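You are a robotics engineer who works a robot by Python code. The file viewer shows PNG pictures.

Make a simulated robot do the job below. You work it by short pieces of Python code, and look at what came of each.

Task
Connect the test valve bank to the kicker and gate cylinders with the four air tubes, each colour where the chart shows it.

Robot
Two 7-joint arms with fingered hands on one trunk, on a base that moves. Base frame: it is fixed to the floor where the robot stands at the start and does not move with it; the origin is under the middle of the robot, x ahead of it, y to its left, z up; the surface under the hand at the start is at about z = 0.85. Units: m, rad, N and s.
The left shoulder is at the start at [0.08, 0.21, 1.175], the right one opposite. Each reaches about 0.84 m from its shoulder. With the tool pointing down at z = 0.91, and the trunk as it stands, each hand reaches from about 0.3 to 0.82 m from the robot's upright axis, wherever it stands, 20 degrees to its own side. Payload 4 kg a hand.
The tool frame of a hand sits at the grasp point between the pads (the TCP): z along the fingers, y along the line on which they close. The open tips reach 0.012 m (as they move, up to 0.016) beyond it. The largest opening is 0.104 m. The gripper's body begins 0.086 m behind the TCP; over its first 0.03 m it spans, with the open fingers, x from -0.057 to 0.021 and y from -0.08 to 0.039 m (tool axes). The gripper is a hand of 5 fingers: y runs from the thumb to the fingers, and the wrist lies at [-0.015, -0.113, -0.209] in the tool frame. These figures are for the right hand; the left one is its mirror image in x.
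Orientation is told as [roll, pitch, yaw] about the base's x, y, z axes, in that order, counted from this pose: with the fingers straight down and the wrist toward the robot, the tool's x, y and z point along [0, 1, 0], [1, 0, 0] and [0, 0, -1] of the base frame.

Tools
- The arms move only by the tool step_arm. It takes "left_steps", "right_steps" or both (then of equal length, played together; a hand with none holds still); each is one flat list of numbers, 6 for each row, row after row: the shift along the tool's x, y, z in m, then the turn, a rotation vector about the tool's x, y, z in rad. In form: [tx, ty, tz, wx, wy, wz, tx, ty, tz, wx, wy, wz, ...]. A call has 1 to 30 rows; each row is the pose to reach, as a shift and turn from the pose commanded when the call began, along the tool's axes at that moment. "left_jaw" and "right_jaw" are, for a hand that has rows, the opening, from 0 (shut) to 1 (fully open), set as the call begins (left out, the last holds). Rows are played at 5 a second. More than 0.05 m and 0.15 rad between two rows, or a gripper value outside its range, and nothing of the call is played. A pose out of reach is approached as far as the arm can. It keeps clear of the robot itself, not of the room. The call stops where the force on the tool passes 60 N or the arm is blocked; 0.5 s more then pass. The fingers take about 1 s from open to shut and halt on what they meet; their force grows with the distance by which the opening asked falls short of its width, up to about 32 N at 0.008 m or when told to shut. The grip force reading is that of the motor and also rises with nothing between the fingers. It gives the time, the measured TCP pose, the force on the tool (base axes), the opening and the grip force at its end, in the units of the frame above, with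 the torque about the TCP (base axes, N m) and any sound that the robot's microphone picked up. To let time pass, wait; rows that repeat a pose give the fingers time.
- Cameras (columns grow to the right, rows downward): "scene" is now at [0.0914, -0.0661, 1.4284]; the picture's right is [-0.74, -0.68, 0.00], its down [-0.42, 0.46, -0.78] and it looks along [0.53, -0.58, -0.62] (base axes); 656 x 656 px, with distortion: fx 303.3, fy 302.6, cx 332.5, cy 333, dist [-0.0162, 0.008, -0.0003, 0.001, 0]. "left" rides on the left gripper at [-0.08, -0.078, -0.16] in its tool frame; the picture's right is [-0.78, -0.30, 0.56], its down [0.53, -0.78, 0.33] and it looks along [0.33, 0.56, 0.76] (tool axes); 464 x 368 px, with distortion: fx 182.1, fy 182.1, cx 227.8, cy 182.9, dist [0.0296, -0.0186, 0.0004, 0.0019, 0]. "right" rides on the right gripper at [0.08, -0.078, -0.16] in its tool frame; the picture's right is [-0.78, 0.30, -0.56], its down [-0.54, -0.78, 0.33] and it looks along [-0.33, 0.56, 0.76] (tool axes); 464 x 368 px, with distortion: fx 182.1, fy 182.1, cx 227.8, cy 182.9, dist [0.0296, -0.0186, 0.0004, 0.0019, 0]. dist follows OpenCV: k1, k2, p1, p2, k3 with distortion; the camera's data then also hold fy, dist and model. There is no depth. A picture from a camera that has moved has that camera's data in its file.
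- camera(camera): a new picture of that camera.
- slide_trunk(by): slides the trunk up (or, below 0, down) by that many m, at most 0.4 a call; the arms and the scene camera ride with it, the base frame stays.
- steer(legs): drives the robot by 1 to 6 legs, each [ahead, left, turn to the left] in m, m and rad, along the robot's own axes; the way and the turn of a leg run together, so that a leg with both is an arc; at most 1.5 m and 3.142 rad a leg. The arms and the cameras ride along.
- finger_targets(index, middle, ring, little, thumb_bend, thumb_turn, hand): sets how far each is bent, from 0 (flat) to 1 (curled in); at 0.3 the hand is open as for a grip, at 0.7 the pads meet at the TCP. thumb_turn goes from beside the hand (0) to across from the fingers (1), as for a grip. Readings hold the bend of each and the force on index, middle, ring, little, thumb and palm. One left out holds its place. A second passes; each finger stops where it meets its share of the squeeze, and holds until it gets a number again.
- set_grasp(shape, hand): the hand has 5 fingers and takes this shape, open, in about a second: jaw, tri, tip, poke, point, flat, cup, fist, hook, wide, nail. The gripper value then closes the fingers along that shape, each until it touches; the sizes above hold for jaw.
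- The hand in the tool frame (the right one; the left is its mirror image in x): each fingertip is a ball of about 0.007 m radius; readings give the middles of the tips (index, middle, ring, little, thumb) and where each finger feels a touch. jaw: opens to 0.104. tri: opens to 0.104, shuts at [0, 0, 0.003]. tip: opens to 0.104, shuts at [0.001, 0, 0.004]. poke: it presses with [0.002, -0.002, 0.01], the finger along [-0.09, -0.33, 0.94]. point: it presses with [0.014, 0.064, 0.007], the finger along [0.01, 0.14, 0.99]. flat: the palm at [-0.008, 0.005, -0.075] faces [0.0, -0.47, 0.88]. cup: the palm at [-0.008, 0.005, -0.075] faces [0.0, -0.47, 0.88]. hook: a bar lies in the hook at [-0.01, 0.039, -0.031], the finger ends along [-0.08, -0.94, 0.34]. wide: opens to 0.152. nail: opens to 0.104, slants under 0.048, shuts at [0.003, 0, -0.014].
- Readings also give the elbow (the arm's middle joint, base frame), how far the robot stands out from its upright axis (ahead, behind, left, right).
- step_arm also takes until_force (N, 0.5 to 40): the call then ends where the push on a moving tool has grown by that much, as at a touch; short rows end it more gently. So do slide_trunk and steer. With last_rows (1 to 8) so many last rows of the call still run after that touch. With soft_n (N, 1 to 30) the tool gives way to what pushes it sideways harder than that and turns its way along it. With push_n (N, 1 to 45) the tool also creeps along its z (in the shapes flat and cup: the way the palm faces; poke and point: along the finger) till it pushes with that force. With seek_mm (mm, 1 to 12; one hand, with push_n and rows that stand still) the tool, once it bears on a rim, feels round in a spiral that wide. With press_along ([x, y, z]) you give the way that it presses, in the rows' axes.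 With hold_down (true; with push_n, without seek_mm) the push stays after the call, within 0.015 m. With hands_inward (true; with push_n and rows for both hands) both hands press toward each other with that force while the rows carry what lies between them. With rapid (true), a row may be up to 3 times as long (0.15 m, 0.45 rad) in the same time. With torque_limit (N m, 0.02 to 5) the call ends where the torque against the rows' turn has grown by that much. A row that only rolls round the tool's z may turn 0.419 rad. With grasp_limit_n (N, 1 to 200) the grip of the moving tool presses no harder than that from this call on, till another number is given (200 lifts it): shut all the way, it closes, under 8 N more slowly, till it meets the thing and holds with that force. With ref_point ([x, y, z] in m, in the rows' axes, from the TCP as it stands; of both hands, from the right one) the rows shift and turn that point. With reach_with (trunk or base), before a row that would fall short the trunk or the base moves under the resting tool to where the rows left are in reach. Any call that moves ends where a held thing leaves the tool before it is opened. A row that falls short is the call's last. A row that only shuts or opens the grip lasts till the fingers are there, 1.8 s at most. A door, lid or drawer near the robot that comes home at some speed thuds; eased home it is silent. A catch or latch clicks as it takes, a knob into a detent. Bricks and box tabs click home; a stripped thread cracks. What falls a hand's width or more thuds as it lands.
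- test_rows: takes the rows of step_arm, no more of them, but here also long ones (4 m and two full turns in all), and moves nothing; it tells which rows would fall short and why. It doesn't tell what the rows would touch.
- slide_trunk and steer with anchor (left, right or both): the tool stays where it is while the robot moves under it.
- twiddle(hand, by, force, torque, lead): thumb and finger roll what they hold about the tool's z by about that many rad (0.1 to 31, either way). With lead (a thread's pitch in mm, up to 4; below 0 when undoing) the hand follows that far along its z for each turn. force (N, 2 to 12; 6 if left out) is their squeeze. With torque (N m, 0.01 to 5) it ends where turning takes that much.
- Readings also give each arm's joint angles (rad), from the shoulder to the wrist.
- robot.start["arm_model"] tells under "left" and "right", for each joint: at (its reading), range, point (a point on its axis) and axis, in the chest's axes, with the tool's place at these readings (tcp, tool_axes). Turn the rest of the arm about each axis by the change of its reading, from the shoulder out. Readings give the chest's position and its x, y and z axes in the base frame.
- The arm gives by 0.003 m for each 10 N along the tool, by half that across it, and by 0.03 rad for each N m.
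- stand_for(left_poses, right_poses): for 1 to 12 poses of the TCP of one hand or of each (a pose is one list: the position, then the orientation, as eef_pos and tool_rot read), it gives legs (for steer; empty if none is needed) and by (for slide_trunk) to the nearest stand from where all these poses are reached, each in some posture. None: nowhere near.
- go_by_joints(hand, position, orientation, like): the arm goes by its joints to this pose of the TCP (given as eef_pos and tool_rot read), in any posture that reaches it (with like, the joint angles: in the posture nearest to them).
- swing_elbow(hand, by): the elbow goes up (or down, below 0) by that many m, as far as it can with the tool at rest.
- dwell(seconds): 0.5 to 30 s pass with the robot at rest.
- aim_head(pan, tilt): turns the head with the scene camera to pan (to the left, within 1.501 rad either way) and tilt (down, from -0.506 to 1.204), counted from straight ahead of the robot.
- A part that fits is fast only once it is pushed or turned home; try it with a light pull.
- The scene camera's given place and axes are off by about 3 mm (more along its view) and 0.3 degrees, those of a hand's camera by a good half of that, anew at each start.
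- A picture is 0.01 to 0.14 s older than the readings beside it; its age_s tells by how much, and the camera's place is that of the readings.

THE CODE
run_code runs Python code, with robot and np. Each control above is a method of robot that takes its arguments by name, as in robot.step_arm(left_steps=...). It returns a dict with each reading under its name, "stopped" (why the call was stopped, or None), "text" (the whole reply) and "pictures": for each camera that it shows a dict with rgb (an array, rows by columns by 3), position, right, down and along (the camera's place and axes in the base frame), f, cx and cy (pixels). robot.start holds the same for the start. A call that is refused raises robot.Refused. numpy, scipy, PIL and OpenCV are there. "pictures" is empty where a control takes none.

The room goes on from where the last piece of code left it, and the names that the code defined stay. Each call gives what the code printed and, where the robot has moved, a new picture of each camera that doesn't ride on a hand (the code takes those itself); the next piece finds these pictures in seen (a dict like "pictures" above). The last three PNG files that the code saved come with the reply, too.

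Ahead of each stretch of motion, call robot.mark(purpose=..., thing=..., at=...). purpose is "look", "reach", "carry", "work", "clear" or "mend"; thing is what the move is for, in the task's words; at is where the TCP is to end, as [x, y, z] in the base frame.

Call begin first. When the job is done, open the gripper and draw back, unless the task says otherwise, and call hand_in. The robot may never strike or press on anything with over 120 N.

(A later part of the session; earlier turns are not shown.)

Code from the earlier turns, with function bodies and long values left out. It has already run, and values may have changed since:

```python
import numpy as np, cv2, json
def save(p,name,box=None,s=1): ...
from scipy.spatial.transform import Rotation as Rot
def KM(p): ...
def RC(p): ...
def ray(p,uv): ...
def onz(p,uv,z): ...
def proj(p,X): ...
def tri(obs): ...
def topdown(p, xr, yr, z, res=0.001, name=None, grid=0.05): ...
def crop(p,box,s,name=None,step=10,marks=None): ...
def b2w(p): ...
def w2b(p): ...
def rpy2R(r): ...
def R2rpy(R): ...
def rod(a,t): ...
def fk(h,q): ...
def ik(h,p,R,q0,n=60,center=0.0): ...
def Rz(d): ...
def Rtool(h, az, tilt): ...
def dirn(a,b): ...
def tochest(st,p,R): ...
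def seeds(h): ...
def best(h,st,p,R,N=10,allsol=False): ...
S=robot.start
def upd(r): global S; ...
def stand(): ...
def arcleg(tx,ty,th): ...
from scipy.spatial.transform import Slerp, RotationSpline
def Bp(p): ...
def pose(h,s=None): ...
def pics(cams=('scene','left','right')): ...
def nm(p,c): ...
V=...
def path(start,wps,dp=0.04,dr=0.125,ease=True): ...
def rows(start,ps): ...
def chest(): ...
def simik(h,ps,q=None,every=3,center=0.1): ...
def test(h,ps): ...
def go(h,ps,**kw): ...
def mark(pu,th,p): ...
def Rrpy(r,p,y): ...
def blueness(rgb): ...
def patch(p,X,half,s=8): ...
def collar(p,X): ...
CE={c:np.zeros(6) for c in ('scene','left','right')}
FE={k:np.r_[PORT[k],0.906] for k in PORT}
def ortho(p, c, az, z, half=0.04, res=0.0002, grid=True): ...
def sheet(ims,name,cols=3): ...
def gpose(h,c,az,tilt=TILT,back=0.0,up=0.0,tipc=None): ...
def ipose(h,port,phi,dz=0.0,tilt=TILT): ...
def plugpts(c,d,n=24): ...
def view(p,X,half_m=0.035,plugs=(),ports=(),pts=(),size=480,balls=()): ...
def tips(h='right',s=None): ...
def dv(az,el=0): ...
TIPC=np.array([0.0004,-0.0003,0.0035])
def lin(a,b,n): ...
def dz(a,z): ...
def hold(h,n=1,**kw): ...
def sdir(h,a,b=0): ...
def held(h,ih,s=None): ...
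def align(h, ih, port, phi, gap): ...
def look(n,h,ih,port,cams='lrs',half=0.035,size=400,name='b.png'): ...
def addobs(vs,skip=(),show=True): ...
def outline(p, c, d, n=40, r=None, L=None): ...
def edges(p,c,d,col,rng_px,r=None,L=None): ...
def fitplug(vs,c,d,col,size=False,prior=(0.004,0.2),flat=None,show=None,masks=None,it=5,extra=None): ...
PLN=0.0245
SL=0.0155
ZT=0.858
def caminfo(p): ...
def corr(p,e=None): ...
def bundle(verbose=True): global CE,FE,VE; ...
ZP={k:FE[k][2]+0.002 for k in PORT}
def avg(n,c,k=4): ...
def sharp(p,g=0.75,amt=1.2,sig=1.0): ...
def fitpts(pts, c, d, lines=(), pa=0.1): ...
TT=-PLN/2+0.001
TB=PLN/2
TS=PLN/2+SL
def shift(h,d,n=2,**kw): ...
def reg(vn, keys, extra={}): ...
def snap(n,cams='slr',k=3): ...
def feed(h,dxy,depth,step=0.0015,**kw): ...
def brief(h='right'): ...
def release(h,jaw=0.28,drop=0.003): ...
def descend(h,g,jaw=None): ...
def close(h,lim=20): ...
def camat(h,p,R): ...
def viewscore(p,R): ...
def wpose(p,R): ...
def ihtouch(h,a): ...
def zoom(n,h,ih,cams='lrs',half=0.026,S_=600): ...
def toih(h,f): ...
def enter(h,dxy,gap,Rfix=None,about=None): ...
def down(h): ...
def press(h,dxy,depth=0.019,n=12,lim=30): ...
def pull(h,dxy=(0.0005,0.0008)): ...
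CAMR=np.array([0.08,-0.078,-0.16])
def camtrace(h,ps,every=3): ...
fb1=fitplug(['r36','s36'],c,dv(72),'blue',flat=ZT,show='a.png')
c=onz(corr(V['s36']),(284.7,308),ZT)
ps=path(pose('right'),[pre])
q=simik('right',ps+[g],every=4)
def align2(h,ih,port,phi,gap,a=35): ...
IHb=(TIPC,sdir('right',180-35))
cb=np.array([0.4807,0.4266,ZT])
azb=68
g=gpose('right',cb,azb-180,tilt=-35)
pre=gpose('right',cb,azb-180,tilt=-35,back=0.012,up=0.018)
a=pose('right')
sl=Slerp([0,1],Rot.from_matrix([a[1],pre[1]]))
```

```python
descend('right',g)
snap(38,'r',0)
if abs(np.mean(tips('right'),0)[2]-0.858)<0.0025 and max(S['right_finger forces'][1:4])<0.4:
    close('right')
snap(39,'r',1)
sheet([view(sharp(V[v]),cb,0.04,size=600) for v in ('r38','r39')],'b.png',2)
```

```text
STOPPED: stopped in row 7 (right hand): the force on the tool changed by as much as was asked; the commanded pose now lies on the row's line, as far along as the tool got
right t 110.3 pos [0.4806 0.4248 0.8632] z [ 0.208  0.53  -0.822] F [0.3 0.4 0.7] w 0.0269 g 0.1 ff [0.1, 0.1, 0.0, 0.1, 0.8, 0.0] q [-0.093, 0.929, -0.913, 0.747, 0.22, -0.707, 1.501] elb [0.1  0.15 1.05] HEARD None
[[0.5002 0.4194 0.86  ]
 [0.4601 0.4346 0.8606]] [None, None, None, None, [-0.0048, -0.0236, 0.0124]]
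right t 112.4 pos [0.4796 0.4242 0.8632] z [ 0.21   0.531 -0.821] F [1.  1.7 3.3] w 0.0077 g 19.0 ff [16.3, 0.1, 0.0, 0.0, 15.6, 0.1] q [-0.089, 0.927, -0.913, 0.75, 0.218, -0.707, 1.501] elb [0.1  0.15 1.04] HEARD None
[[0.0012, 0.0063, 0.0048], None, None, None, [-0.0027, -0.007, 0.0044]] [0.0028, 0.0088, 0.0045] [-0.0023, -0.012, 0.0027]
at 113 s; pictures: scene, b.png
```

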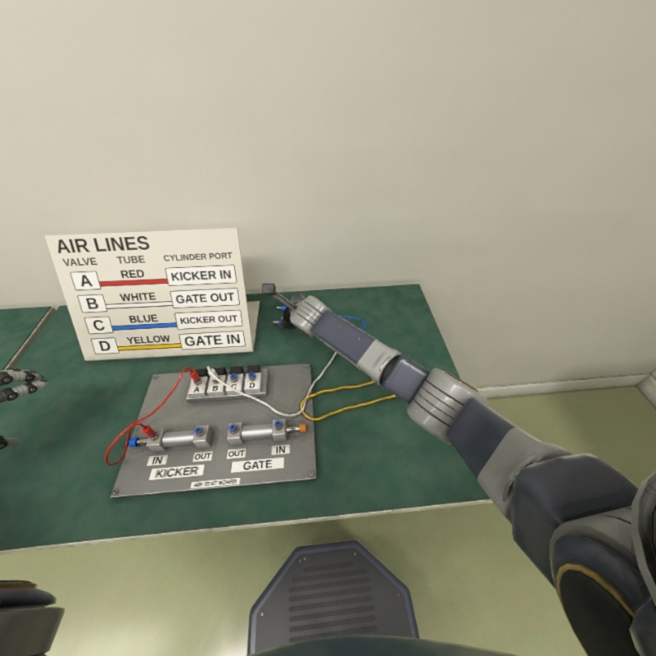

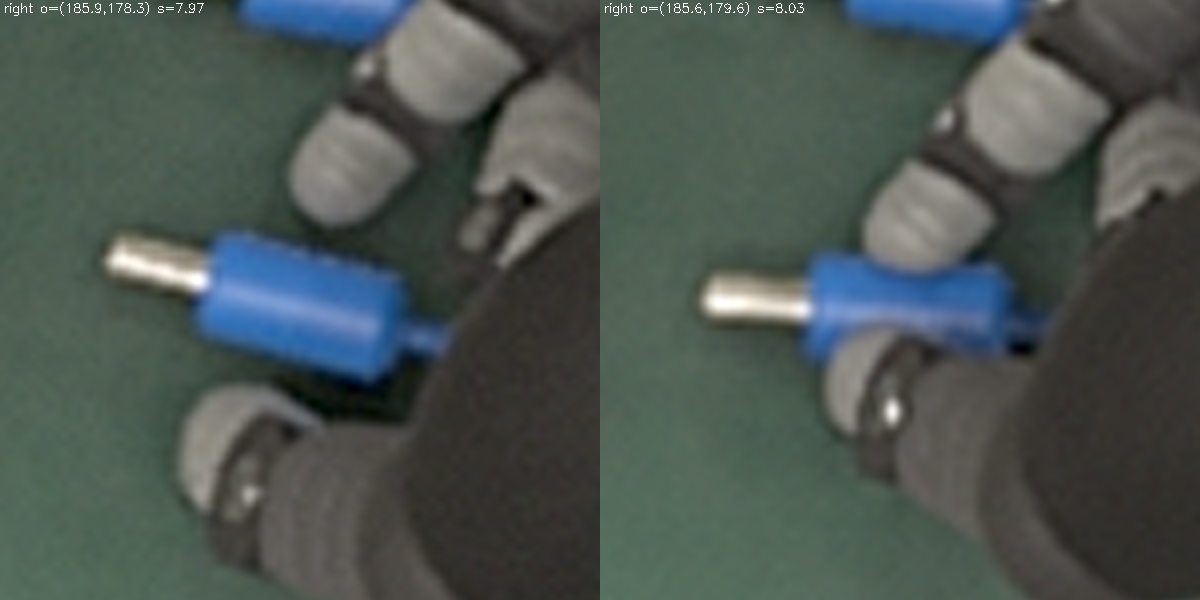

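```python
a=pose('right')
mark('carry','blue air tube',align2('right',IHb,'C',35,0.008)[0])
go('right',path(a,[dz(a,0.02),(a[0]+[-0.04,-0.005,0.075],Rtool('right',-95,-24))])); print(S.get('right_touch'),S['right_fingertips'][0],S['right_fingertips'][4])
snap(40,'slr',1)
IH=ihtouch('right',145) if S.get('right_touch') else IHb
hp=held('right',IH)
sheet([view(sharp(V[v]),hp[0],0.04,size=400,plugs=[hp]) for v in ('r40','s40','l40')]+[view(sharp(V[v]),hp[0],0.04,size=400) for v in ('r40','s40','l40')],'b.png',3)
```

```text
right t 114.1 pos [0.4383 0.4202 0.9397] z [ 0.036  0.405 -0.913] F [-0.4 -0.2 -0.5] w 0.0084 g 9.1 ff [7.0, 0.0, 0.1, 0.1, 6.6, 0.1] q [0.035, 1.014, -0.958, 1.035, 0.494, -1.018, 1.056] elb [0.11 0.12 1.07] HEARD None
[[0.0002, 0.0058, 0.0052], None, None, None, [0.0011, -0.0071, 0.0056]] [0.0016, 0.0096, 0.0041] [0.0022, -0.0129, 0.0032]
at 114 s; pictures: scene, b.png
```

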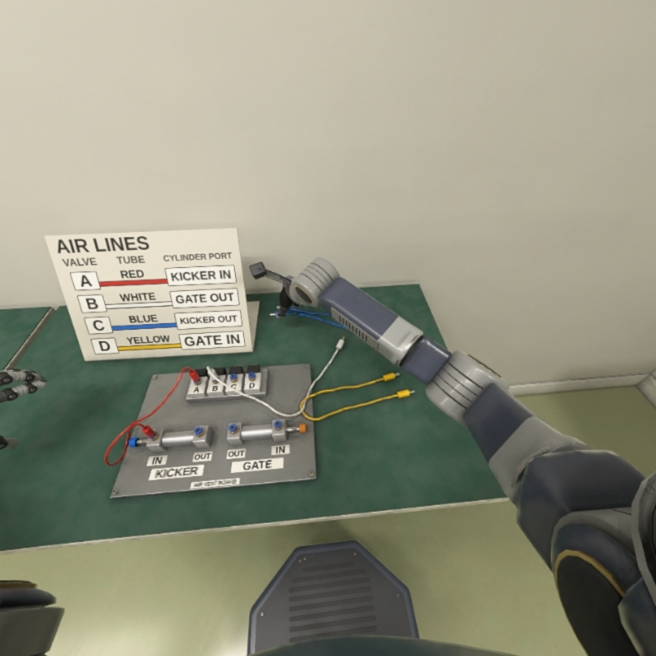

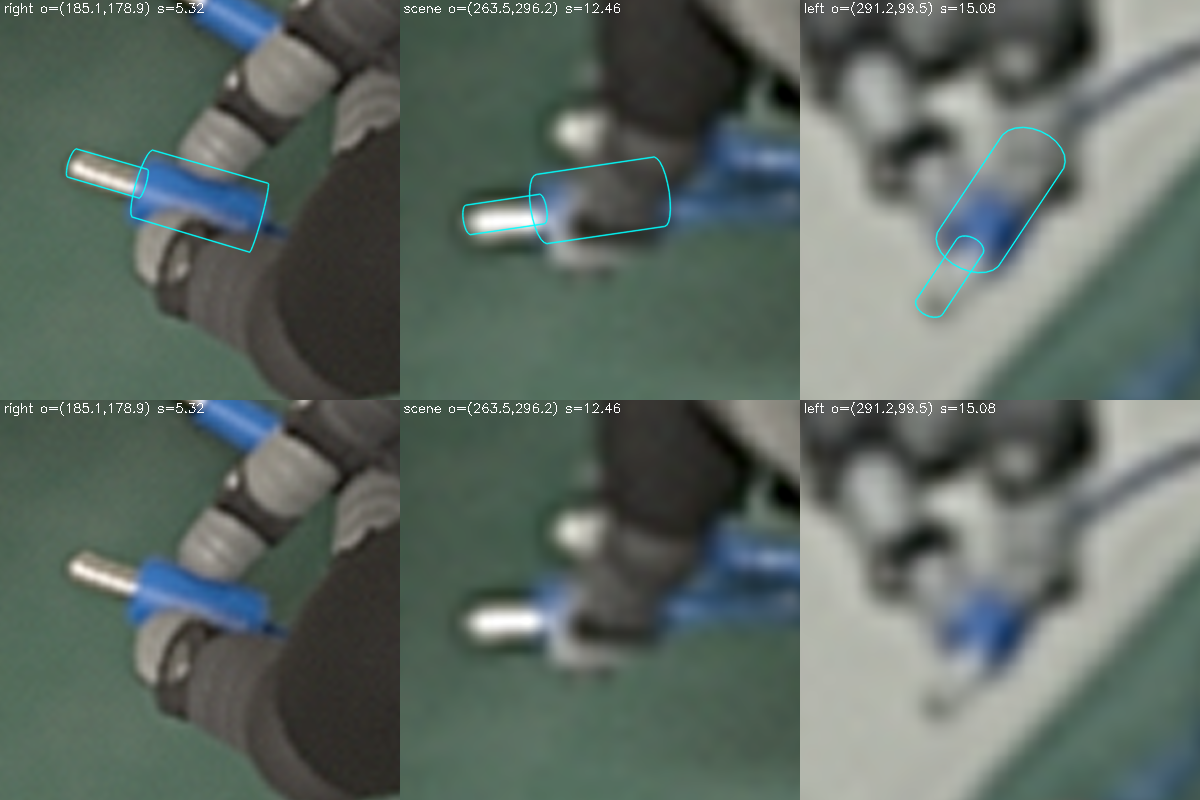

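```python
a=pose('right'); hv=align2('right',IH,'C',38,0.012)
mark('carry','blue air tube',hv[0])
ps=path(a,[(np.array([0.35,0.46,1.03]),Rtool('right',-35,12)),(hv[0]+[0.008,-0.005,0.05],Rtool('right',25,48)),dz(hv,0.015),hv]); print(len(ps)); simik('right',ps,every=5); camtrace('right',ps)
r=robot.test_rows(right_steps=rows(pose('right'),ps)); print(r['text'][:200])
if 'every row is in reach' in r['text']:
    go('right',ps); print(S.get('right_touch'))
    IH=ihtouch('right',145)
    snap(41); reg('l41',['KO','GO','GI']); reg('s41',['GI','GO','KO']); reg('r41',['C','D','KO','GO','GI'])
    look(41,'right',IH,'C'); save(V['l41'],'a.png',s=2); save(V['r41'],'c.png',s=2)
```

```text
23
0 err 0.0000 mg 0.98 [ 0.05  1.03 -0.97  1.05  0.52 -1.03  0.99] elb [0.11 0.12 1.07] wr [0.31 0.33 1.13]
5 err 0.0000 mg 0.83 [ 0.07  1.18 -1.06  1.21  0.73 -1.18  0.49] elb [0.13 0.11 1.11] wr [0.29 0.35 1.21]
10 err 0.0000 mg 0.80 [ 0.04  1.28 -1.16  1.29  0.88 -1.21  0.02] elb [0.15 0.12 1.14] wr [0.25 0.38 1.23]
15 err 0.0000 mg 0.99 [ 0.14  1.18 -1.28  1.5   0.89 -0.93 -0.44] elb [0.13 0.09 1.11] wr [0.21 0.37 1.19]
20 err 0.0000 mg 1.06 [ 0.25  1.09 -1.43  1.5   1.24 -0.62 -1.3 ] elb [0.12 0.06 1.09] wr [0.21 0.35 1.13]
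22 err 0.0000 mg 1.15 [ 0.26  0.95 -1.4   1.41  1.46 -0.6  -1.76] elb [0.09 0.06 1.06] wr [0.22 0.34 1.08]
cam [(0.35, 0.44, 1.12), (0.3, 0.45, 1.15), (0.26, 0.46, 1.17), (0.22, 0.46, 1.17), (0.18, 0.44, 1.14), (0.15, 0.41, 1.1), (0.15, 0.39, 1.06), (0.18, 0.36, 1.0), (0.18, 0.35, 0.98)]
every row is in reach
right fingertips at the last pose, as now bent (base frame): [[0.827, -0.579, 0.944], [0.804, -0.538, 0.988], [0.803, -0.543, 1.005], [0.802, -0.546, 1.018], [0.805, -0.584, 0.94
right t 119.2 pos [0.2755 0.5254 0.9477] z [ 0.647  0.503 -0.574] F [-0.3 -0.4  0.1] w 0.0092 g 8.5 ff [6.9, 0.1, 0.0, 0.0, 6.8, 0.0] q [0.274, 1.021, -1.501, 1.419, 1.506, -0.52, -1.726] elb [0.11 0.05 1.08] HEARD None
[[-0.0002, 0.0054, 0.0048], None, None, None, [-0.0002, -0.0072, 0.0058]]
l41 ['KO', 'GO', 'GI'] [-0.1  0.  -0.   0.1  0.1 -0.1] [-0.6  0.4 -0.1 -1.6 -1.3 -0.3]
s41 ['GI', 'GO', 'KO'] [ 0.   0.1 -0.1 -0.   0.1 -0. ] [ 0.   0.   0.   0.  -0.1 -0.1]
r41 ['C', 'D', 'KO', 'GO', 'GI'] [ 0.   0.   0.3 -0.2 -0.2  0.3  0.1  0.1 -0.1 -0.1] [ 0.8 -1.9  1.3  4.  -3.1 11.2]
at 119 s; pictures: scene, b.png, a.png, c.png
```

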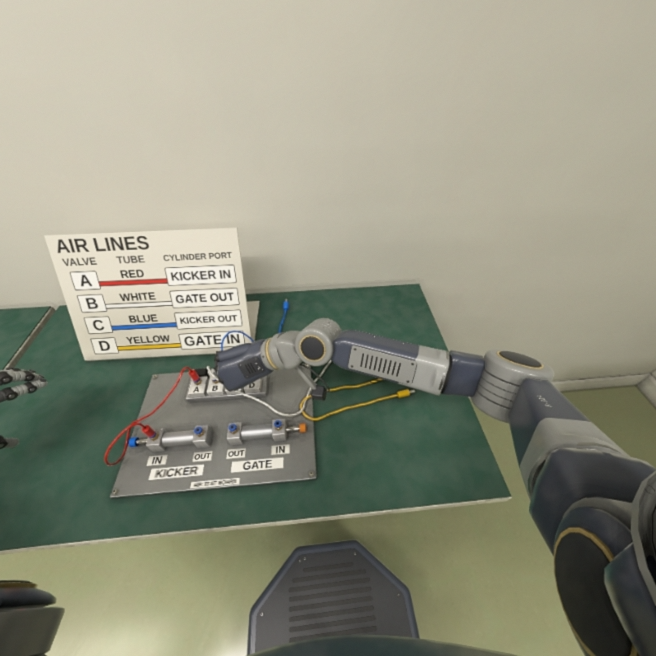

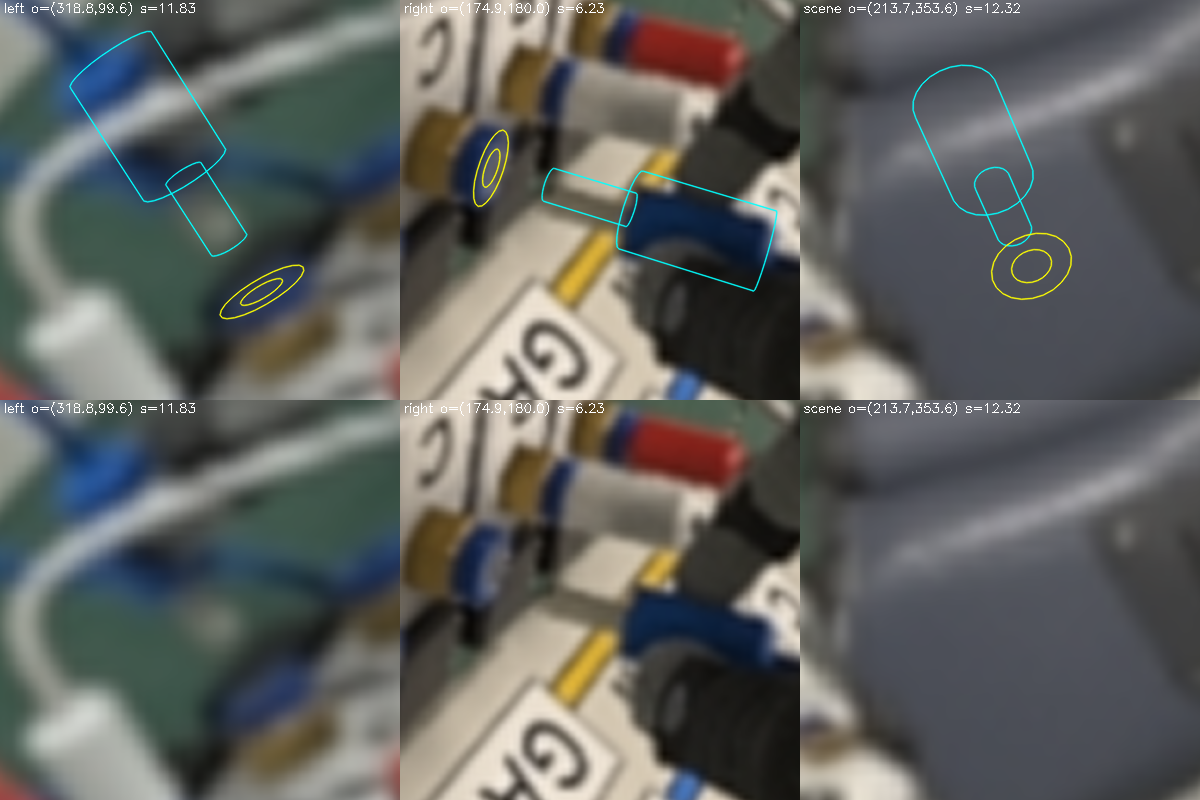

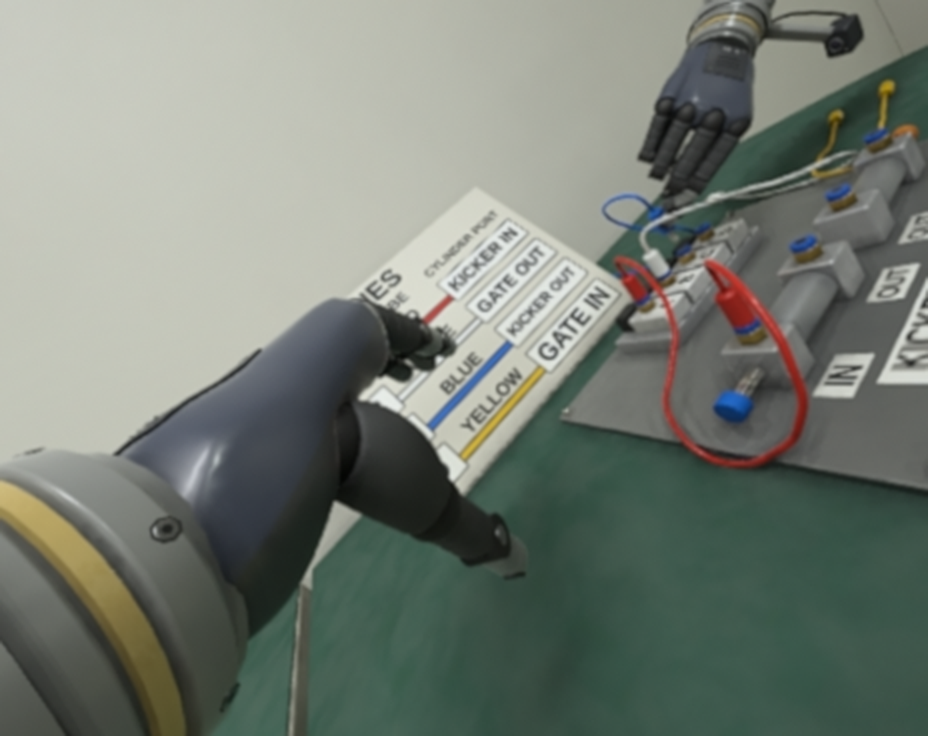

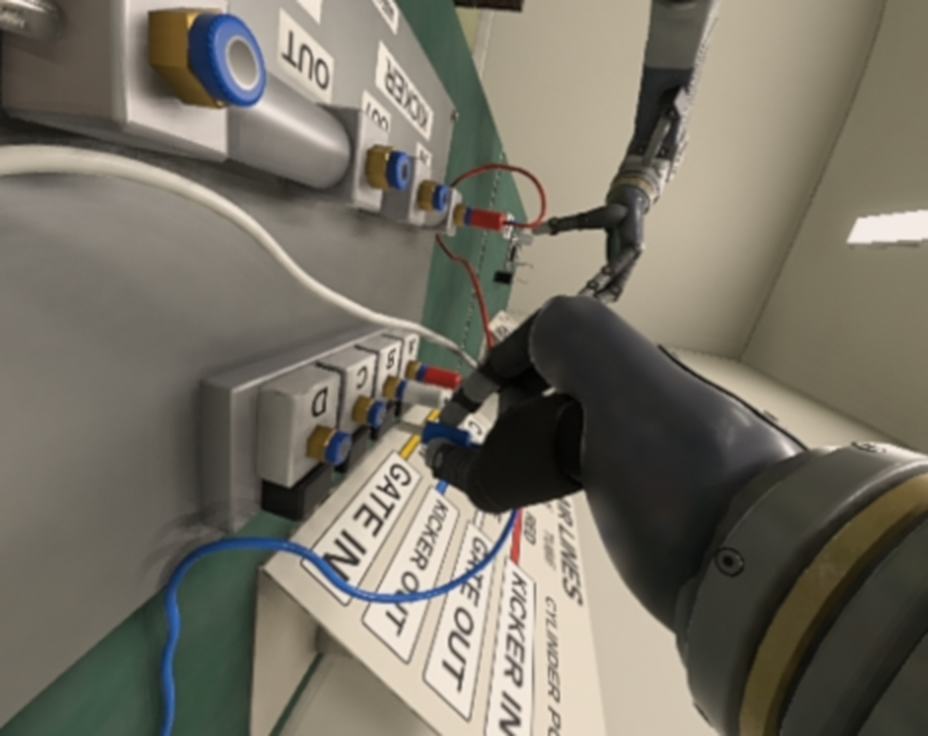

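```python
reg('r41',['C','D','KO','GO']); reg('l41',['KO','GO','GI','C','D'])
zoom(41,'right',IH,'lr',half=0.036,S_=800)
for c in 'lr': print(c,'hole',proj(corr(V[c+'41']),np.r_[FE['C'][:2],0.906])[0].round(1),proj(corr(V[c+'41']),np.r_[FE['C'][:2],0.936])[0].round(1))
```

```text
r41 ['C', 'D', 'KO', 'GO'] [ 0.   0.1  0.2 -0.1 -0.2  0.3 -0.  -0.2] [ 1.3 -1.3  1.8  1.2 -0.6 10.8]
l41 ['KO', 'GO', 'GI', 'C', 'D'] [-0.1 -0.1 -0.   0.   0.2 -0.2 -0.2  0.2  0.1  0.3] [-1.5  0.3 -0.9  1.7 -2.4  0.7]
l pred top [328.5 104.8] bottom [334.4 114. ] tip [338.2 119.9]
r pred top [232.6 220.1] bottom [212.  213.8] tip [198.7 209.7]
l hole [341. 124.] [333.7 112.6]
r hole [189.4 207. ] [214.9 214.7]
at 119 s; pictures: a.png, b.png
```

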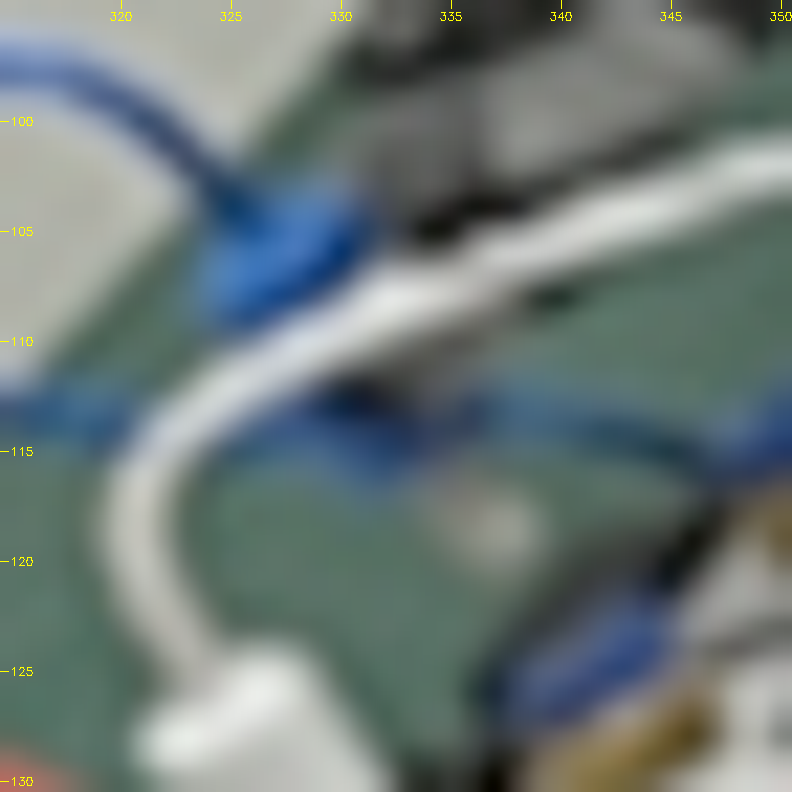

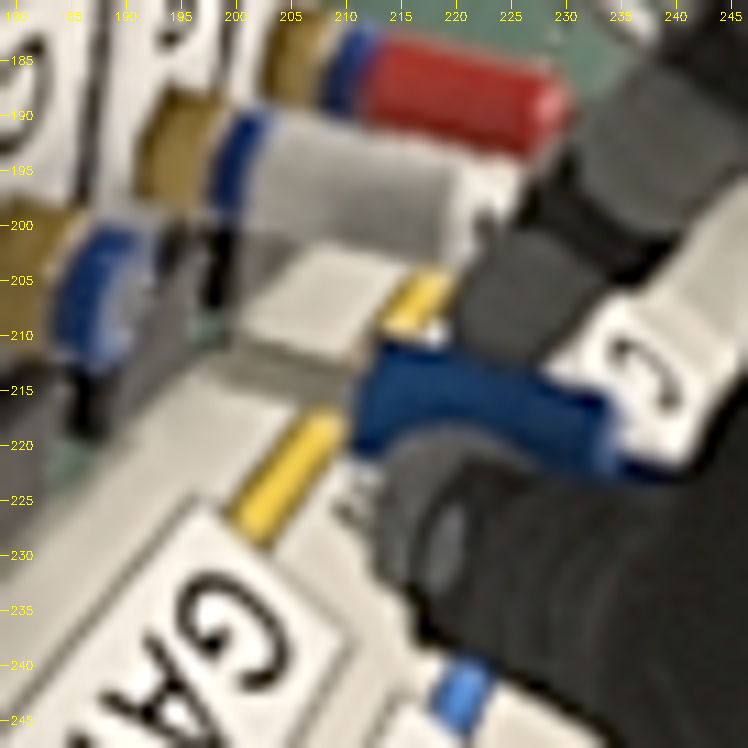

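```python
hp=held('right',IH)
f=fitpts([('r41',TT,(232.5,221.2)),('r41',TB,(212,215.6)),('r41',TS,(198.8,211.9)),('l41',TT,(327.2,105.6)),('l41',TS,(337.7,119.7))],*hp)
tip=f[0]+f[1]*TS; print(f,'tip',tip,FE['C'],hp)
IH2=toih('right',f); look(41,'right',IH2,'C',cams='lr',size=500)
```

```text
res [ 0.3  0.1 -0.1 -0.1 -0.3 -0.1 -0.  -0.1 -0.2  0.1]
(array([0.28159464, 0.52810867, 0.9451826 ]), array([-0.00927465, -0.06186031, -0.99804172])) tip [0.28133727 0.52639205 0.91748695] [0.27938102 0.52716848 0.90413636] (array([0.27952208, 0.5274189 , 0.94482061]), array([-0.00239216,  0.00320659, -0.999992  ]))
at 119 s; pictures: b.png
```

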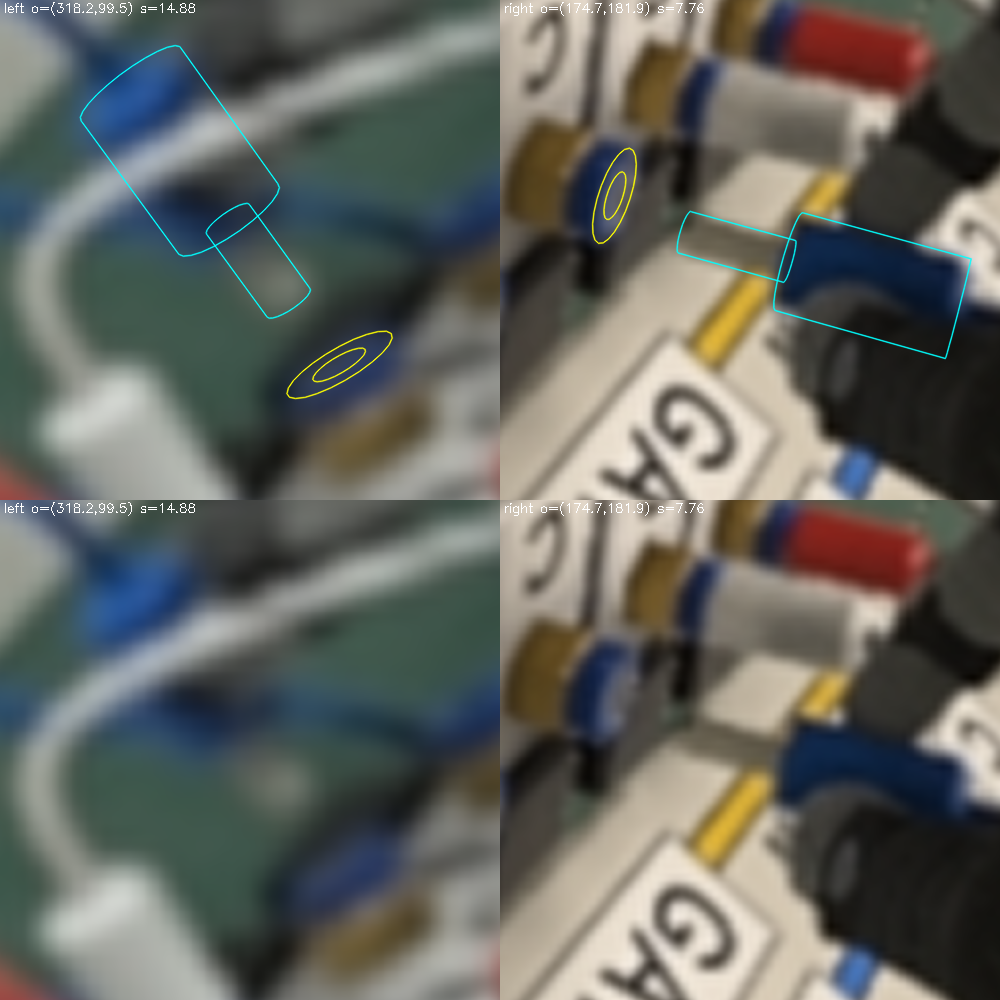

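```python
def rfix(d,frac=1.0):
    ax=np.cross(d,[0,0,-1.]); return Rot.from_rotvec(ax*frac).as_matrix()
mark('work','blue air tube into valve C',pose('right')[0]-[0,0,0.027])
din=enter('right',FE['C'][:2]-tip[:2],0.0113,Rfix=rfix(f[1],0.6),about=tip)
snap(42,'lr'); V['l42']['ve']=V['l41']['ve']; zoom(42,'right',IH2,'lr',half=0.03)
```

```text
STOPPED: stopped in row 9 (right hand): the force on the tool changed by as much as was asked; the commanded pose now lies on the row's line, as far along as the tool got
right t 121.6 pos [0.276  0.5262 0.9339] z [ 0.652  0.519 -0.553] F [-0.9  0.1  0.3] w 0.0075 g 16.2 ff [13.4, 0.0, 0.0, 0.0, 12.2, 0.0] q [0.283, 0.958, -1.491, 1.396, 1.539, -0.497, -1.831] elb [0.09 0.05 1.06] HEARD None
sunk 0.0138 in hole 0.0025 [[0.0002, 0.0062, 0.0048], None, None, None, [-0.0001, -0.006, 0.0045]]
l pred top [330.2 111. ] bottom [336.1 119.8] tip [340.  125.4]
r pred top [232.  220.8] bottom [211.2 215.2] tip [197.7 211.7]
at 122 s; pictures: scene, a.png, b.png
```

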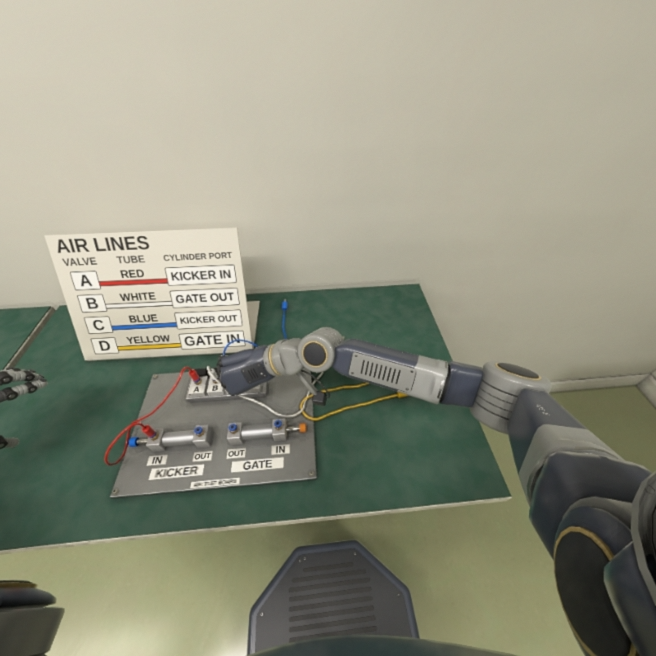

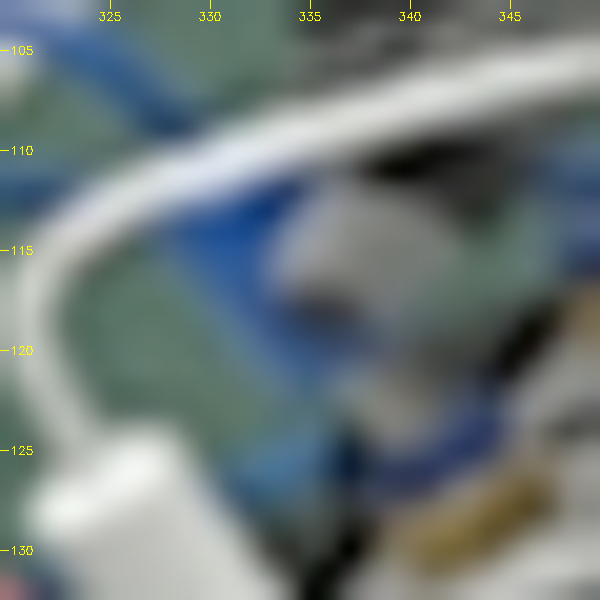

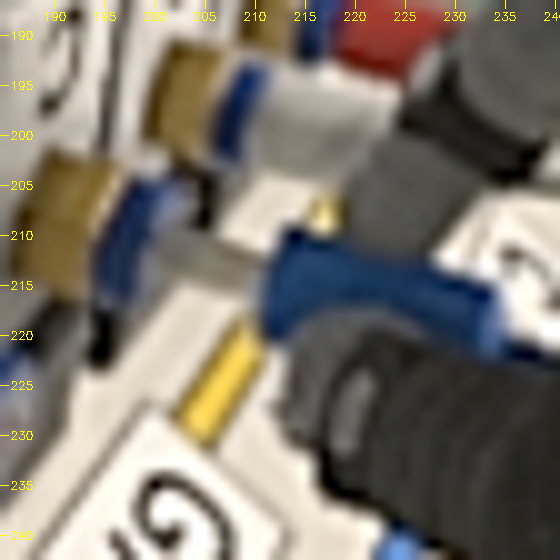

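```python
a=pose('right'); b=(a[0]+[-0.0007,-0.0012,0.0],a[1])
go('right',[b]+lin(b,dz(b,-0.015),10),until_force=7,grasp_limit_n=28); print('sunk',a[0][2]-pose('right')[0][2],S.get('right_touch'))
snap(43,'lr'); V['l43']['ve']=V['l41']['ve']; zoom(43,'right',IH2,'lr',half=0.03)
```

```text
STOPPED: stopped in row 8 (right hand): the force on the tool changed by as much as was asked; the commanded pose now lies on the row's line, as far along as the tool got
right t 123.7 pos [0.2719 0.5235 0.9278] z [ 0.651  0.518 -0.555] F [-3.6 -3.1  0.8] w 0.0024 g 4.8 ff [0.1, 0.0, 0.0, 0.0, 0.0, 0.0] q [0.29, 0.941, -1.496, 1.398, 1.532, -0.496, -1.843] elb [0.09 0.06 1.06] HEARD None
sunk 0.006099999999999994 None
l pred top [333.6 111.9] bottom [339.6 120.6] tip [343.4 126.3]
r pred top [233.4 220.9] bottom [212.6 215.3] tip [199.1 211.8]
at 124 s; pictures: scene, a.png, b.png
```

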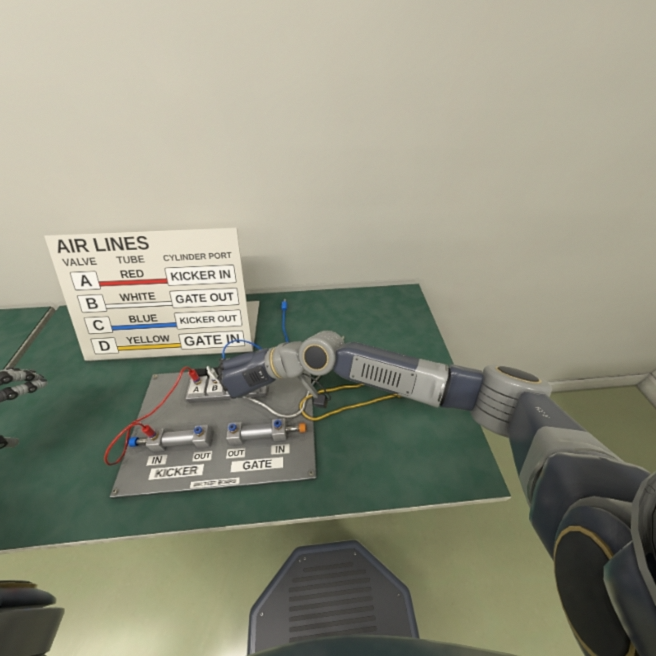

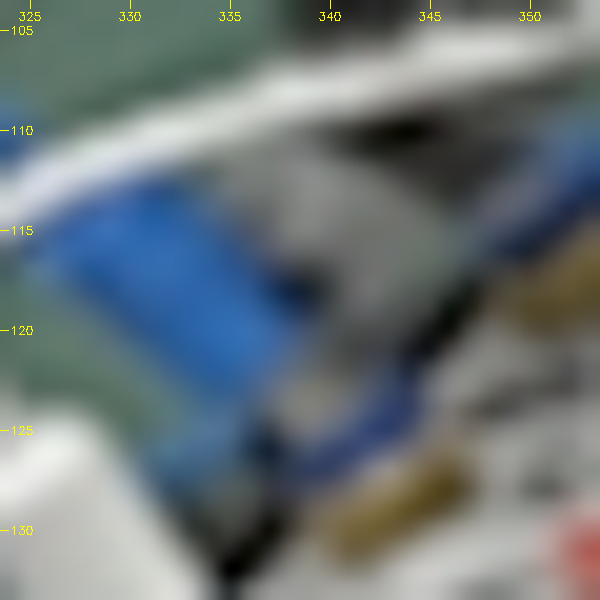

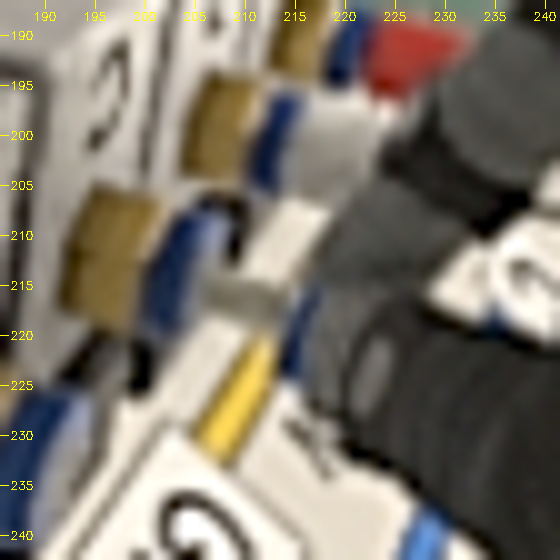

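```python
upd(robot.dwell(seconds=0.5)); brief(); print(S.get('right_touch'),S['right_fingertips'])
snap(44,'slr'); reg('l44',['KO','GO','GI','D']); reg('r44',['C','D','KO','GO'])
crop(sharp(V['l44']),(295,85,365,145),12,'a.png',step=5); crop(sharp(V['r44']),(170,180,270,260),9,'b.png',step=5); save(V['r44'],'c.png',s=2)
```

```text
right t 124.2 pos [0.271  0.5229 0.9285] z [ 0.651  0.518 -0.555] F [-4.2 -3.9  2.1] w 0.0006 g 8.6 ff [0.0, 0.1, 0.0, 0.1, 0.0, 0.1] q [0.288, 0.942, -1.494, 1.396, 1.532, -0.497, -1.843] elb [0.09 0.05 1.05] HEARD None
None [[0.0016, 0.0036, 0.0028], [-0.0082, -0.0041, -0.0504], [-0.0244, -0.0058, -0.0577], [-0.0358, -0.0086, -0.0624], [-0.0014, -0.0074, 0.0018]]
l44 ['KO', 'GO', 'GI', 'D'] [-0.  -0.2  0.   0.   0.2 -0.1 -3.7  1.6] [-1.8 -0.1 -1.7  1.6  0.8  0.7]
r44 ['D', 'KO', 'GO'] [ 0.2  0.  -0.2  0.5  0.  -0.3] [ 2.2 -1.   0.3  2.1  0.6  6.6]
at 124 s; pictures: scene, a.png, b.png, c.png
```

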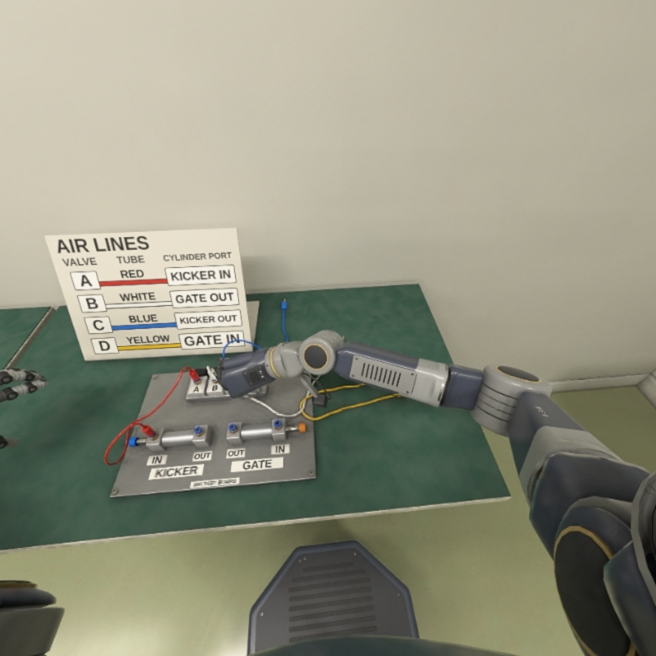

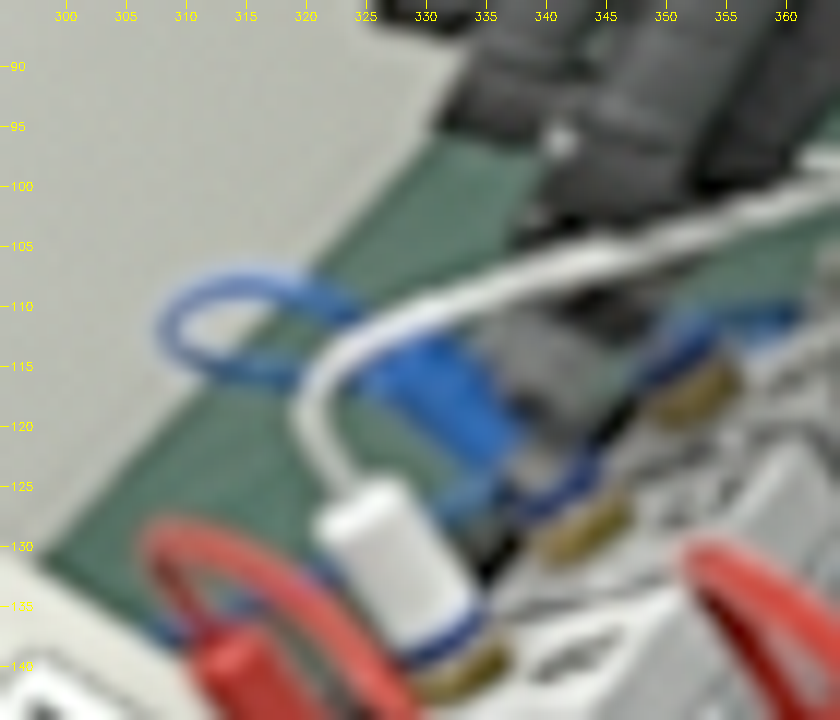

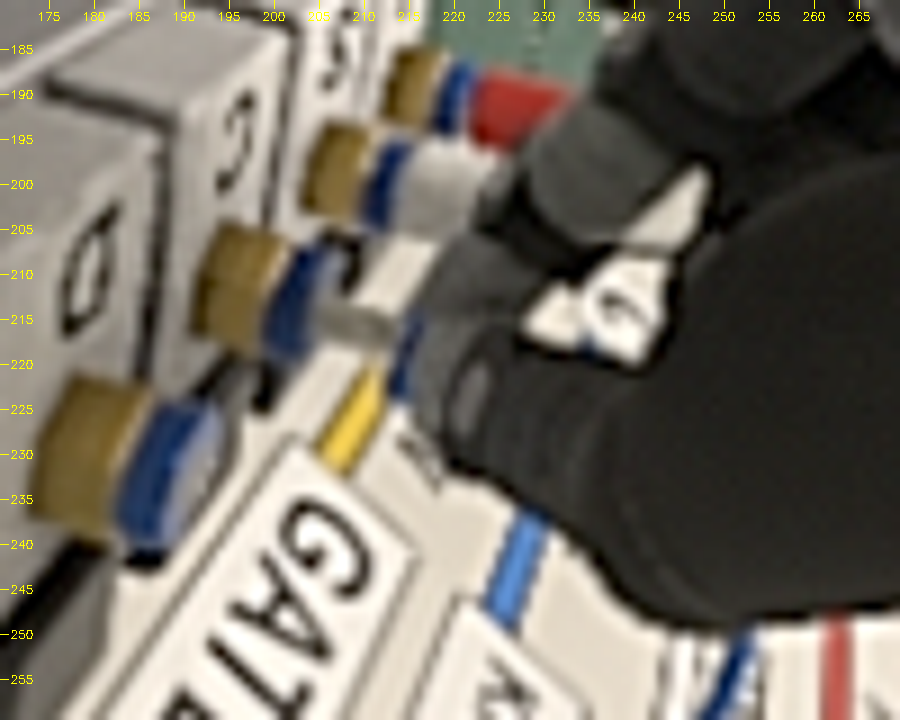

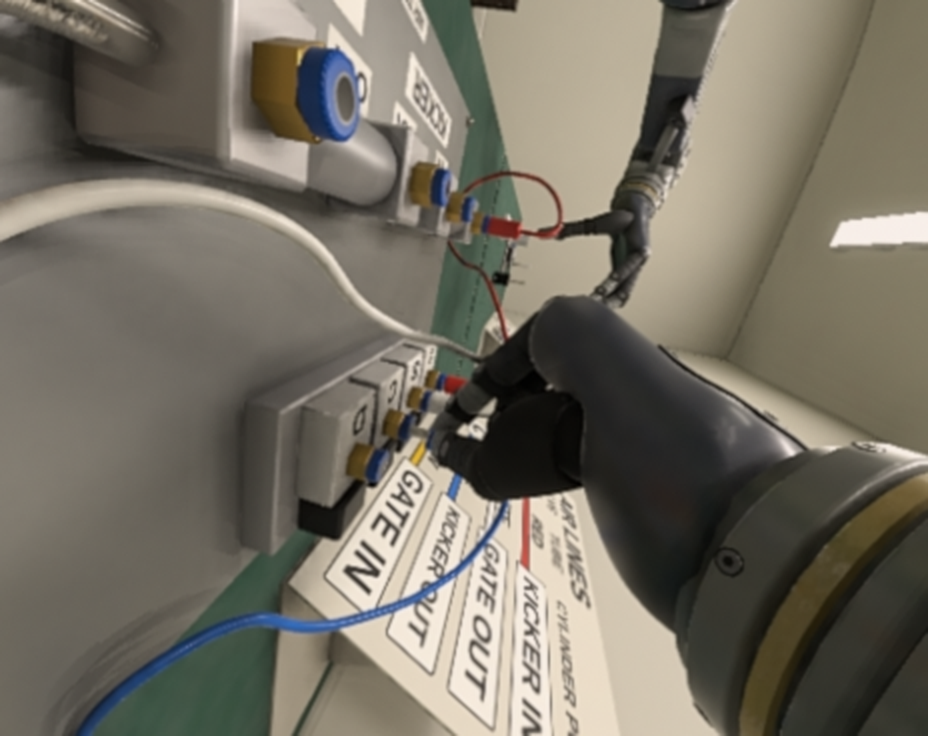

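```python
mark('mend','blue air tube',pose('right')[0])
hold('right',3,right_jaw=0.25)
snap(45,'slr'); reg('l45',['KO','GO','GI']); reg('r45',['D','KO','GO'])
crop(sharp(V['l45']),(305,95,360,140),14,'a.png',step=5); crop(sharp(V['r45']),(180,190,250,245),12,'b.png',step=5)
for c in 'lr': print(c,'hole',proj(corr(V[c+'45']),np.r_[FE['C'][:2],0.906])[0].round(1),proj(corr(V[c+'45']),np.r_[FE['C'][:2],0.936])[0].round(1))
```

```text
right t 126.8 pos [0.2715 0.5223 0.9294] z [ 0.652  0.518 -0.554] F [-0.4  0.2  0.2] w 0.0244 g 0.1 ff [0.0, 0.1, 0.0, 0.1, 0.1, 0.1] q [0.297, 0.941, -1.497, 1.408, 1.524, -0.496, -1.834] elb [0.09 0.05 1.05] HEARD None
l45 ['KO', 'GO', 'GI'] [ 0.   0.  -0.1  0.1  0.1 -0.1] [-0.5  0.   0.1 -1.2 -0.2  0.5]
r45 ['D', 'KO', 'GO'] [ 0.1 -0.  -0.1  0.6 -0.  -0.2] [-0.7 -0.8  1.1  2.6  1.9  5.7]
l hole [340.8 124.2] [333.5 112.7]
r hole [204.5 214.4] [230.5 222.1]
at 127 s; pictures: scene, a.png, b.png
```

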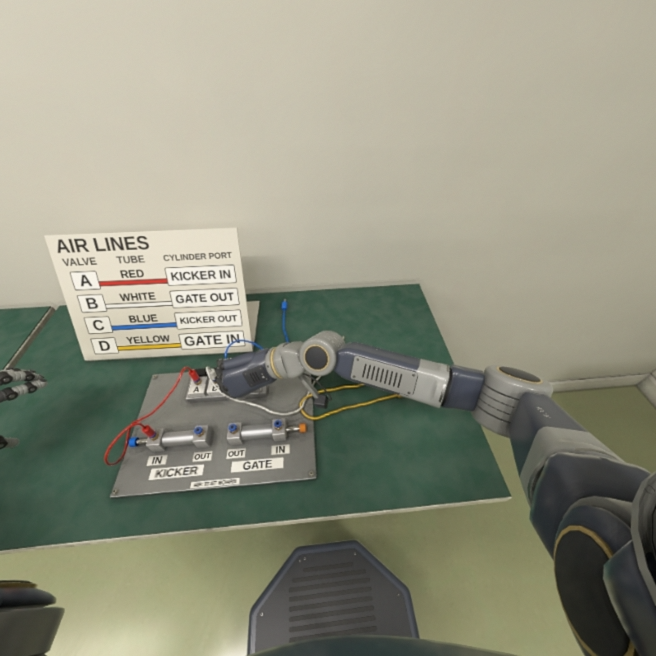

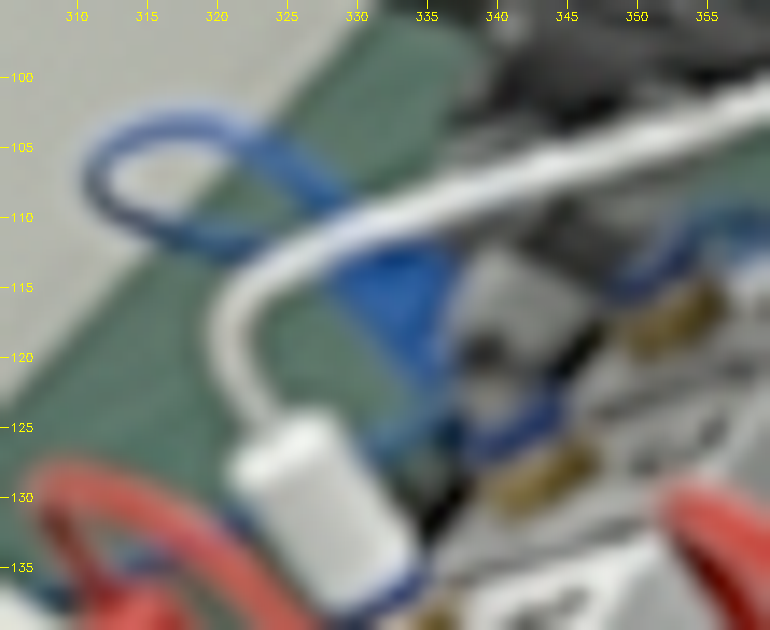

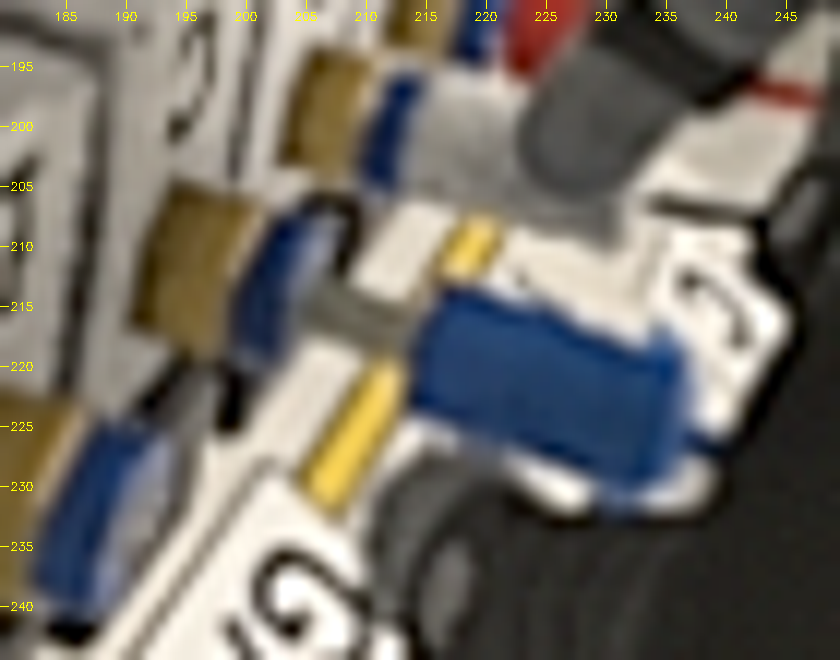

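```python
f=fitpts([('r45',TT,(234.5,224.3)),('r45',TB,(215.2,218.3)),('l45',TT,(331.7,112.3)),('l45',TB,(337.6,121.0))],np.r_[FE['C'][:2],0.928],np.array([0,0,-1.]),lines=[('r45',(206,215.3)),('l45',(339.9,124.3))])
print(f,'tip',f[0]+f[1]*TS,FE['C'])
t,R=pose('right'); print('in tool',R.T@(f[0]-t),'tips',tips())
# tool position from the registered camera
p=corr(V['r45']); pc=corr(V['r45'],CE['right']); tt=p['position']-R@(R.T@(pc['position']-V['r45']['position'])+CAMR); print('tcp by camera',tt,'reading',t,'in tool',R.T@(f[0]-tt))
sheet([view(sharp(V[v]),f[0],0.04,size=600,plugs=[f],balls=tips()) for v in ('l45','r45')],'b.png',2)
```

```text
res [ 0.2 -0.1 -0.9 -0.4 -0.6 -0.7 -0.4 -0.5 -0.  -0.1]
(array([0.28101626, 0.52847097, 0.92958819]), array([-0.01995042, -0.00704252, -0.99977617])) tip [0.28046263 0.52827554 0.9018444 ] [0.27938102 0.52716848 0.90413636]
in tool [-0.0064566  -0.00095577  0.00933751] tips [array([0.26210909, 0.54050416, 0.92787306]), array([0.28592064, 0.50696252, 0.92739516])]
tcp by camera [0.27004404 0.52399106 0.92877382] reading [0.271456   0.52227771 0.9294    ] in tool [-0.00705003 -0.00316265  0.00902314]
at 127 s; pictures: b.png
```

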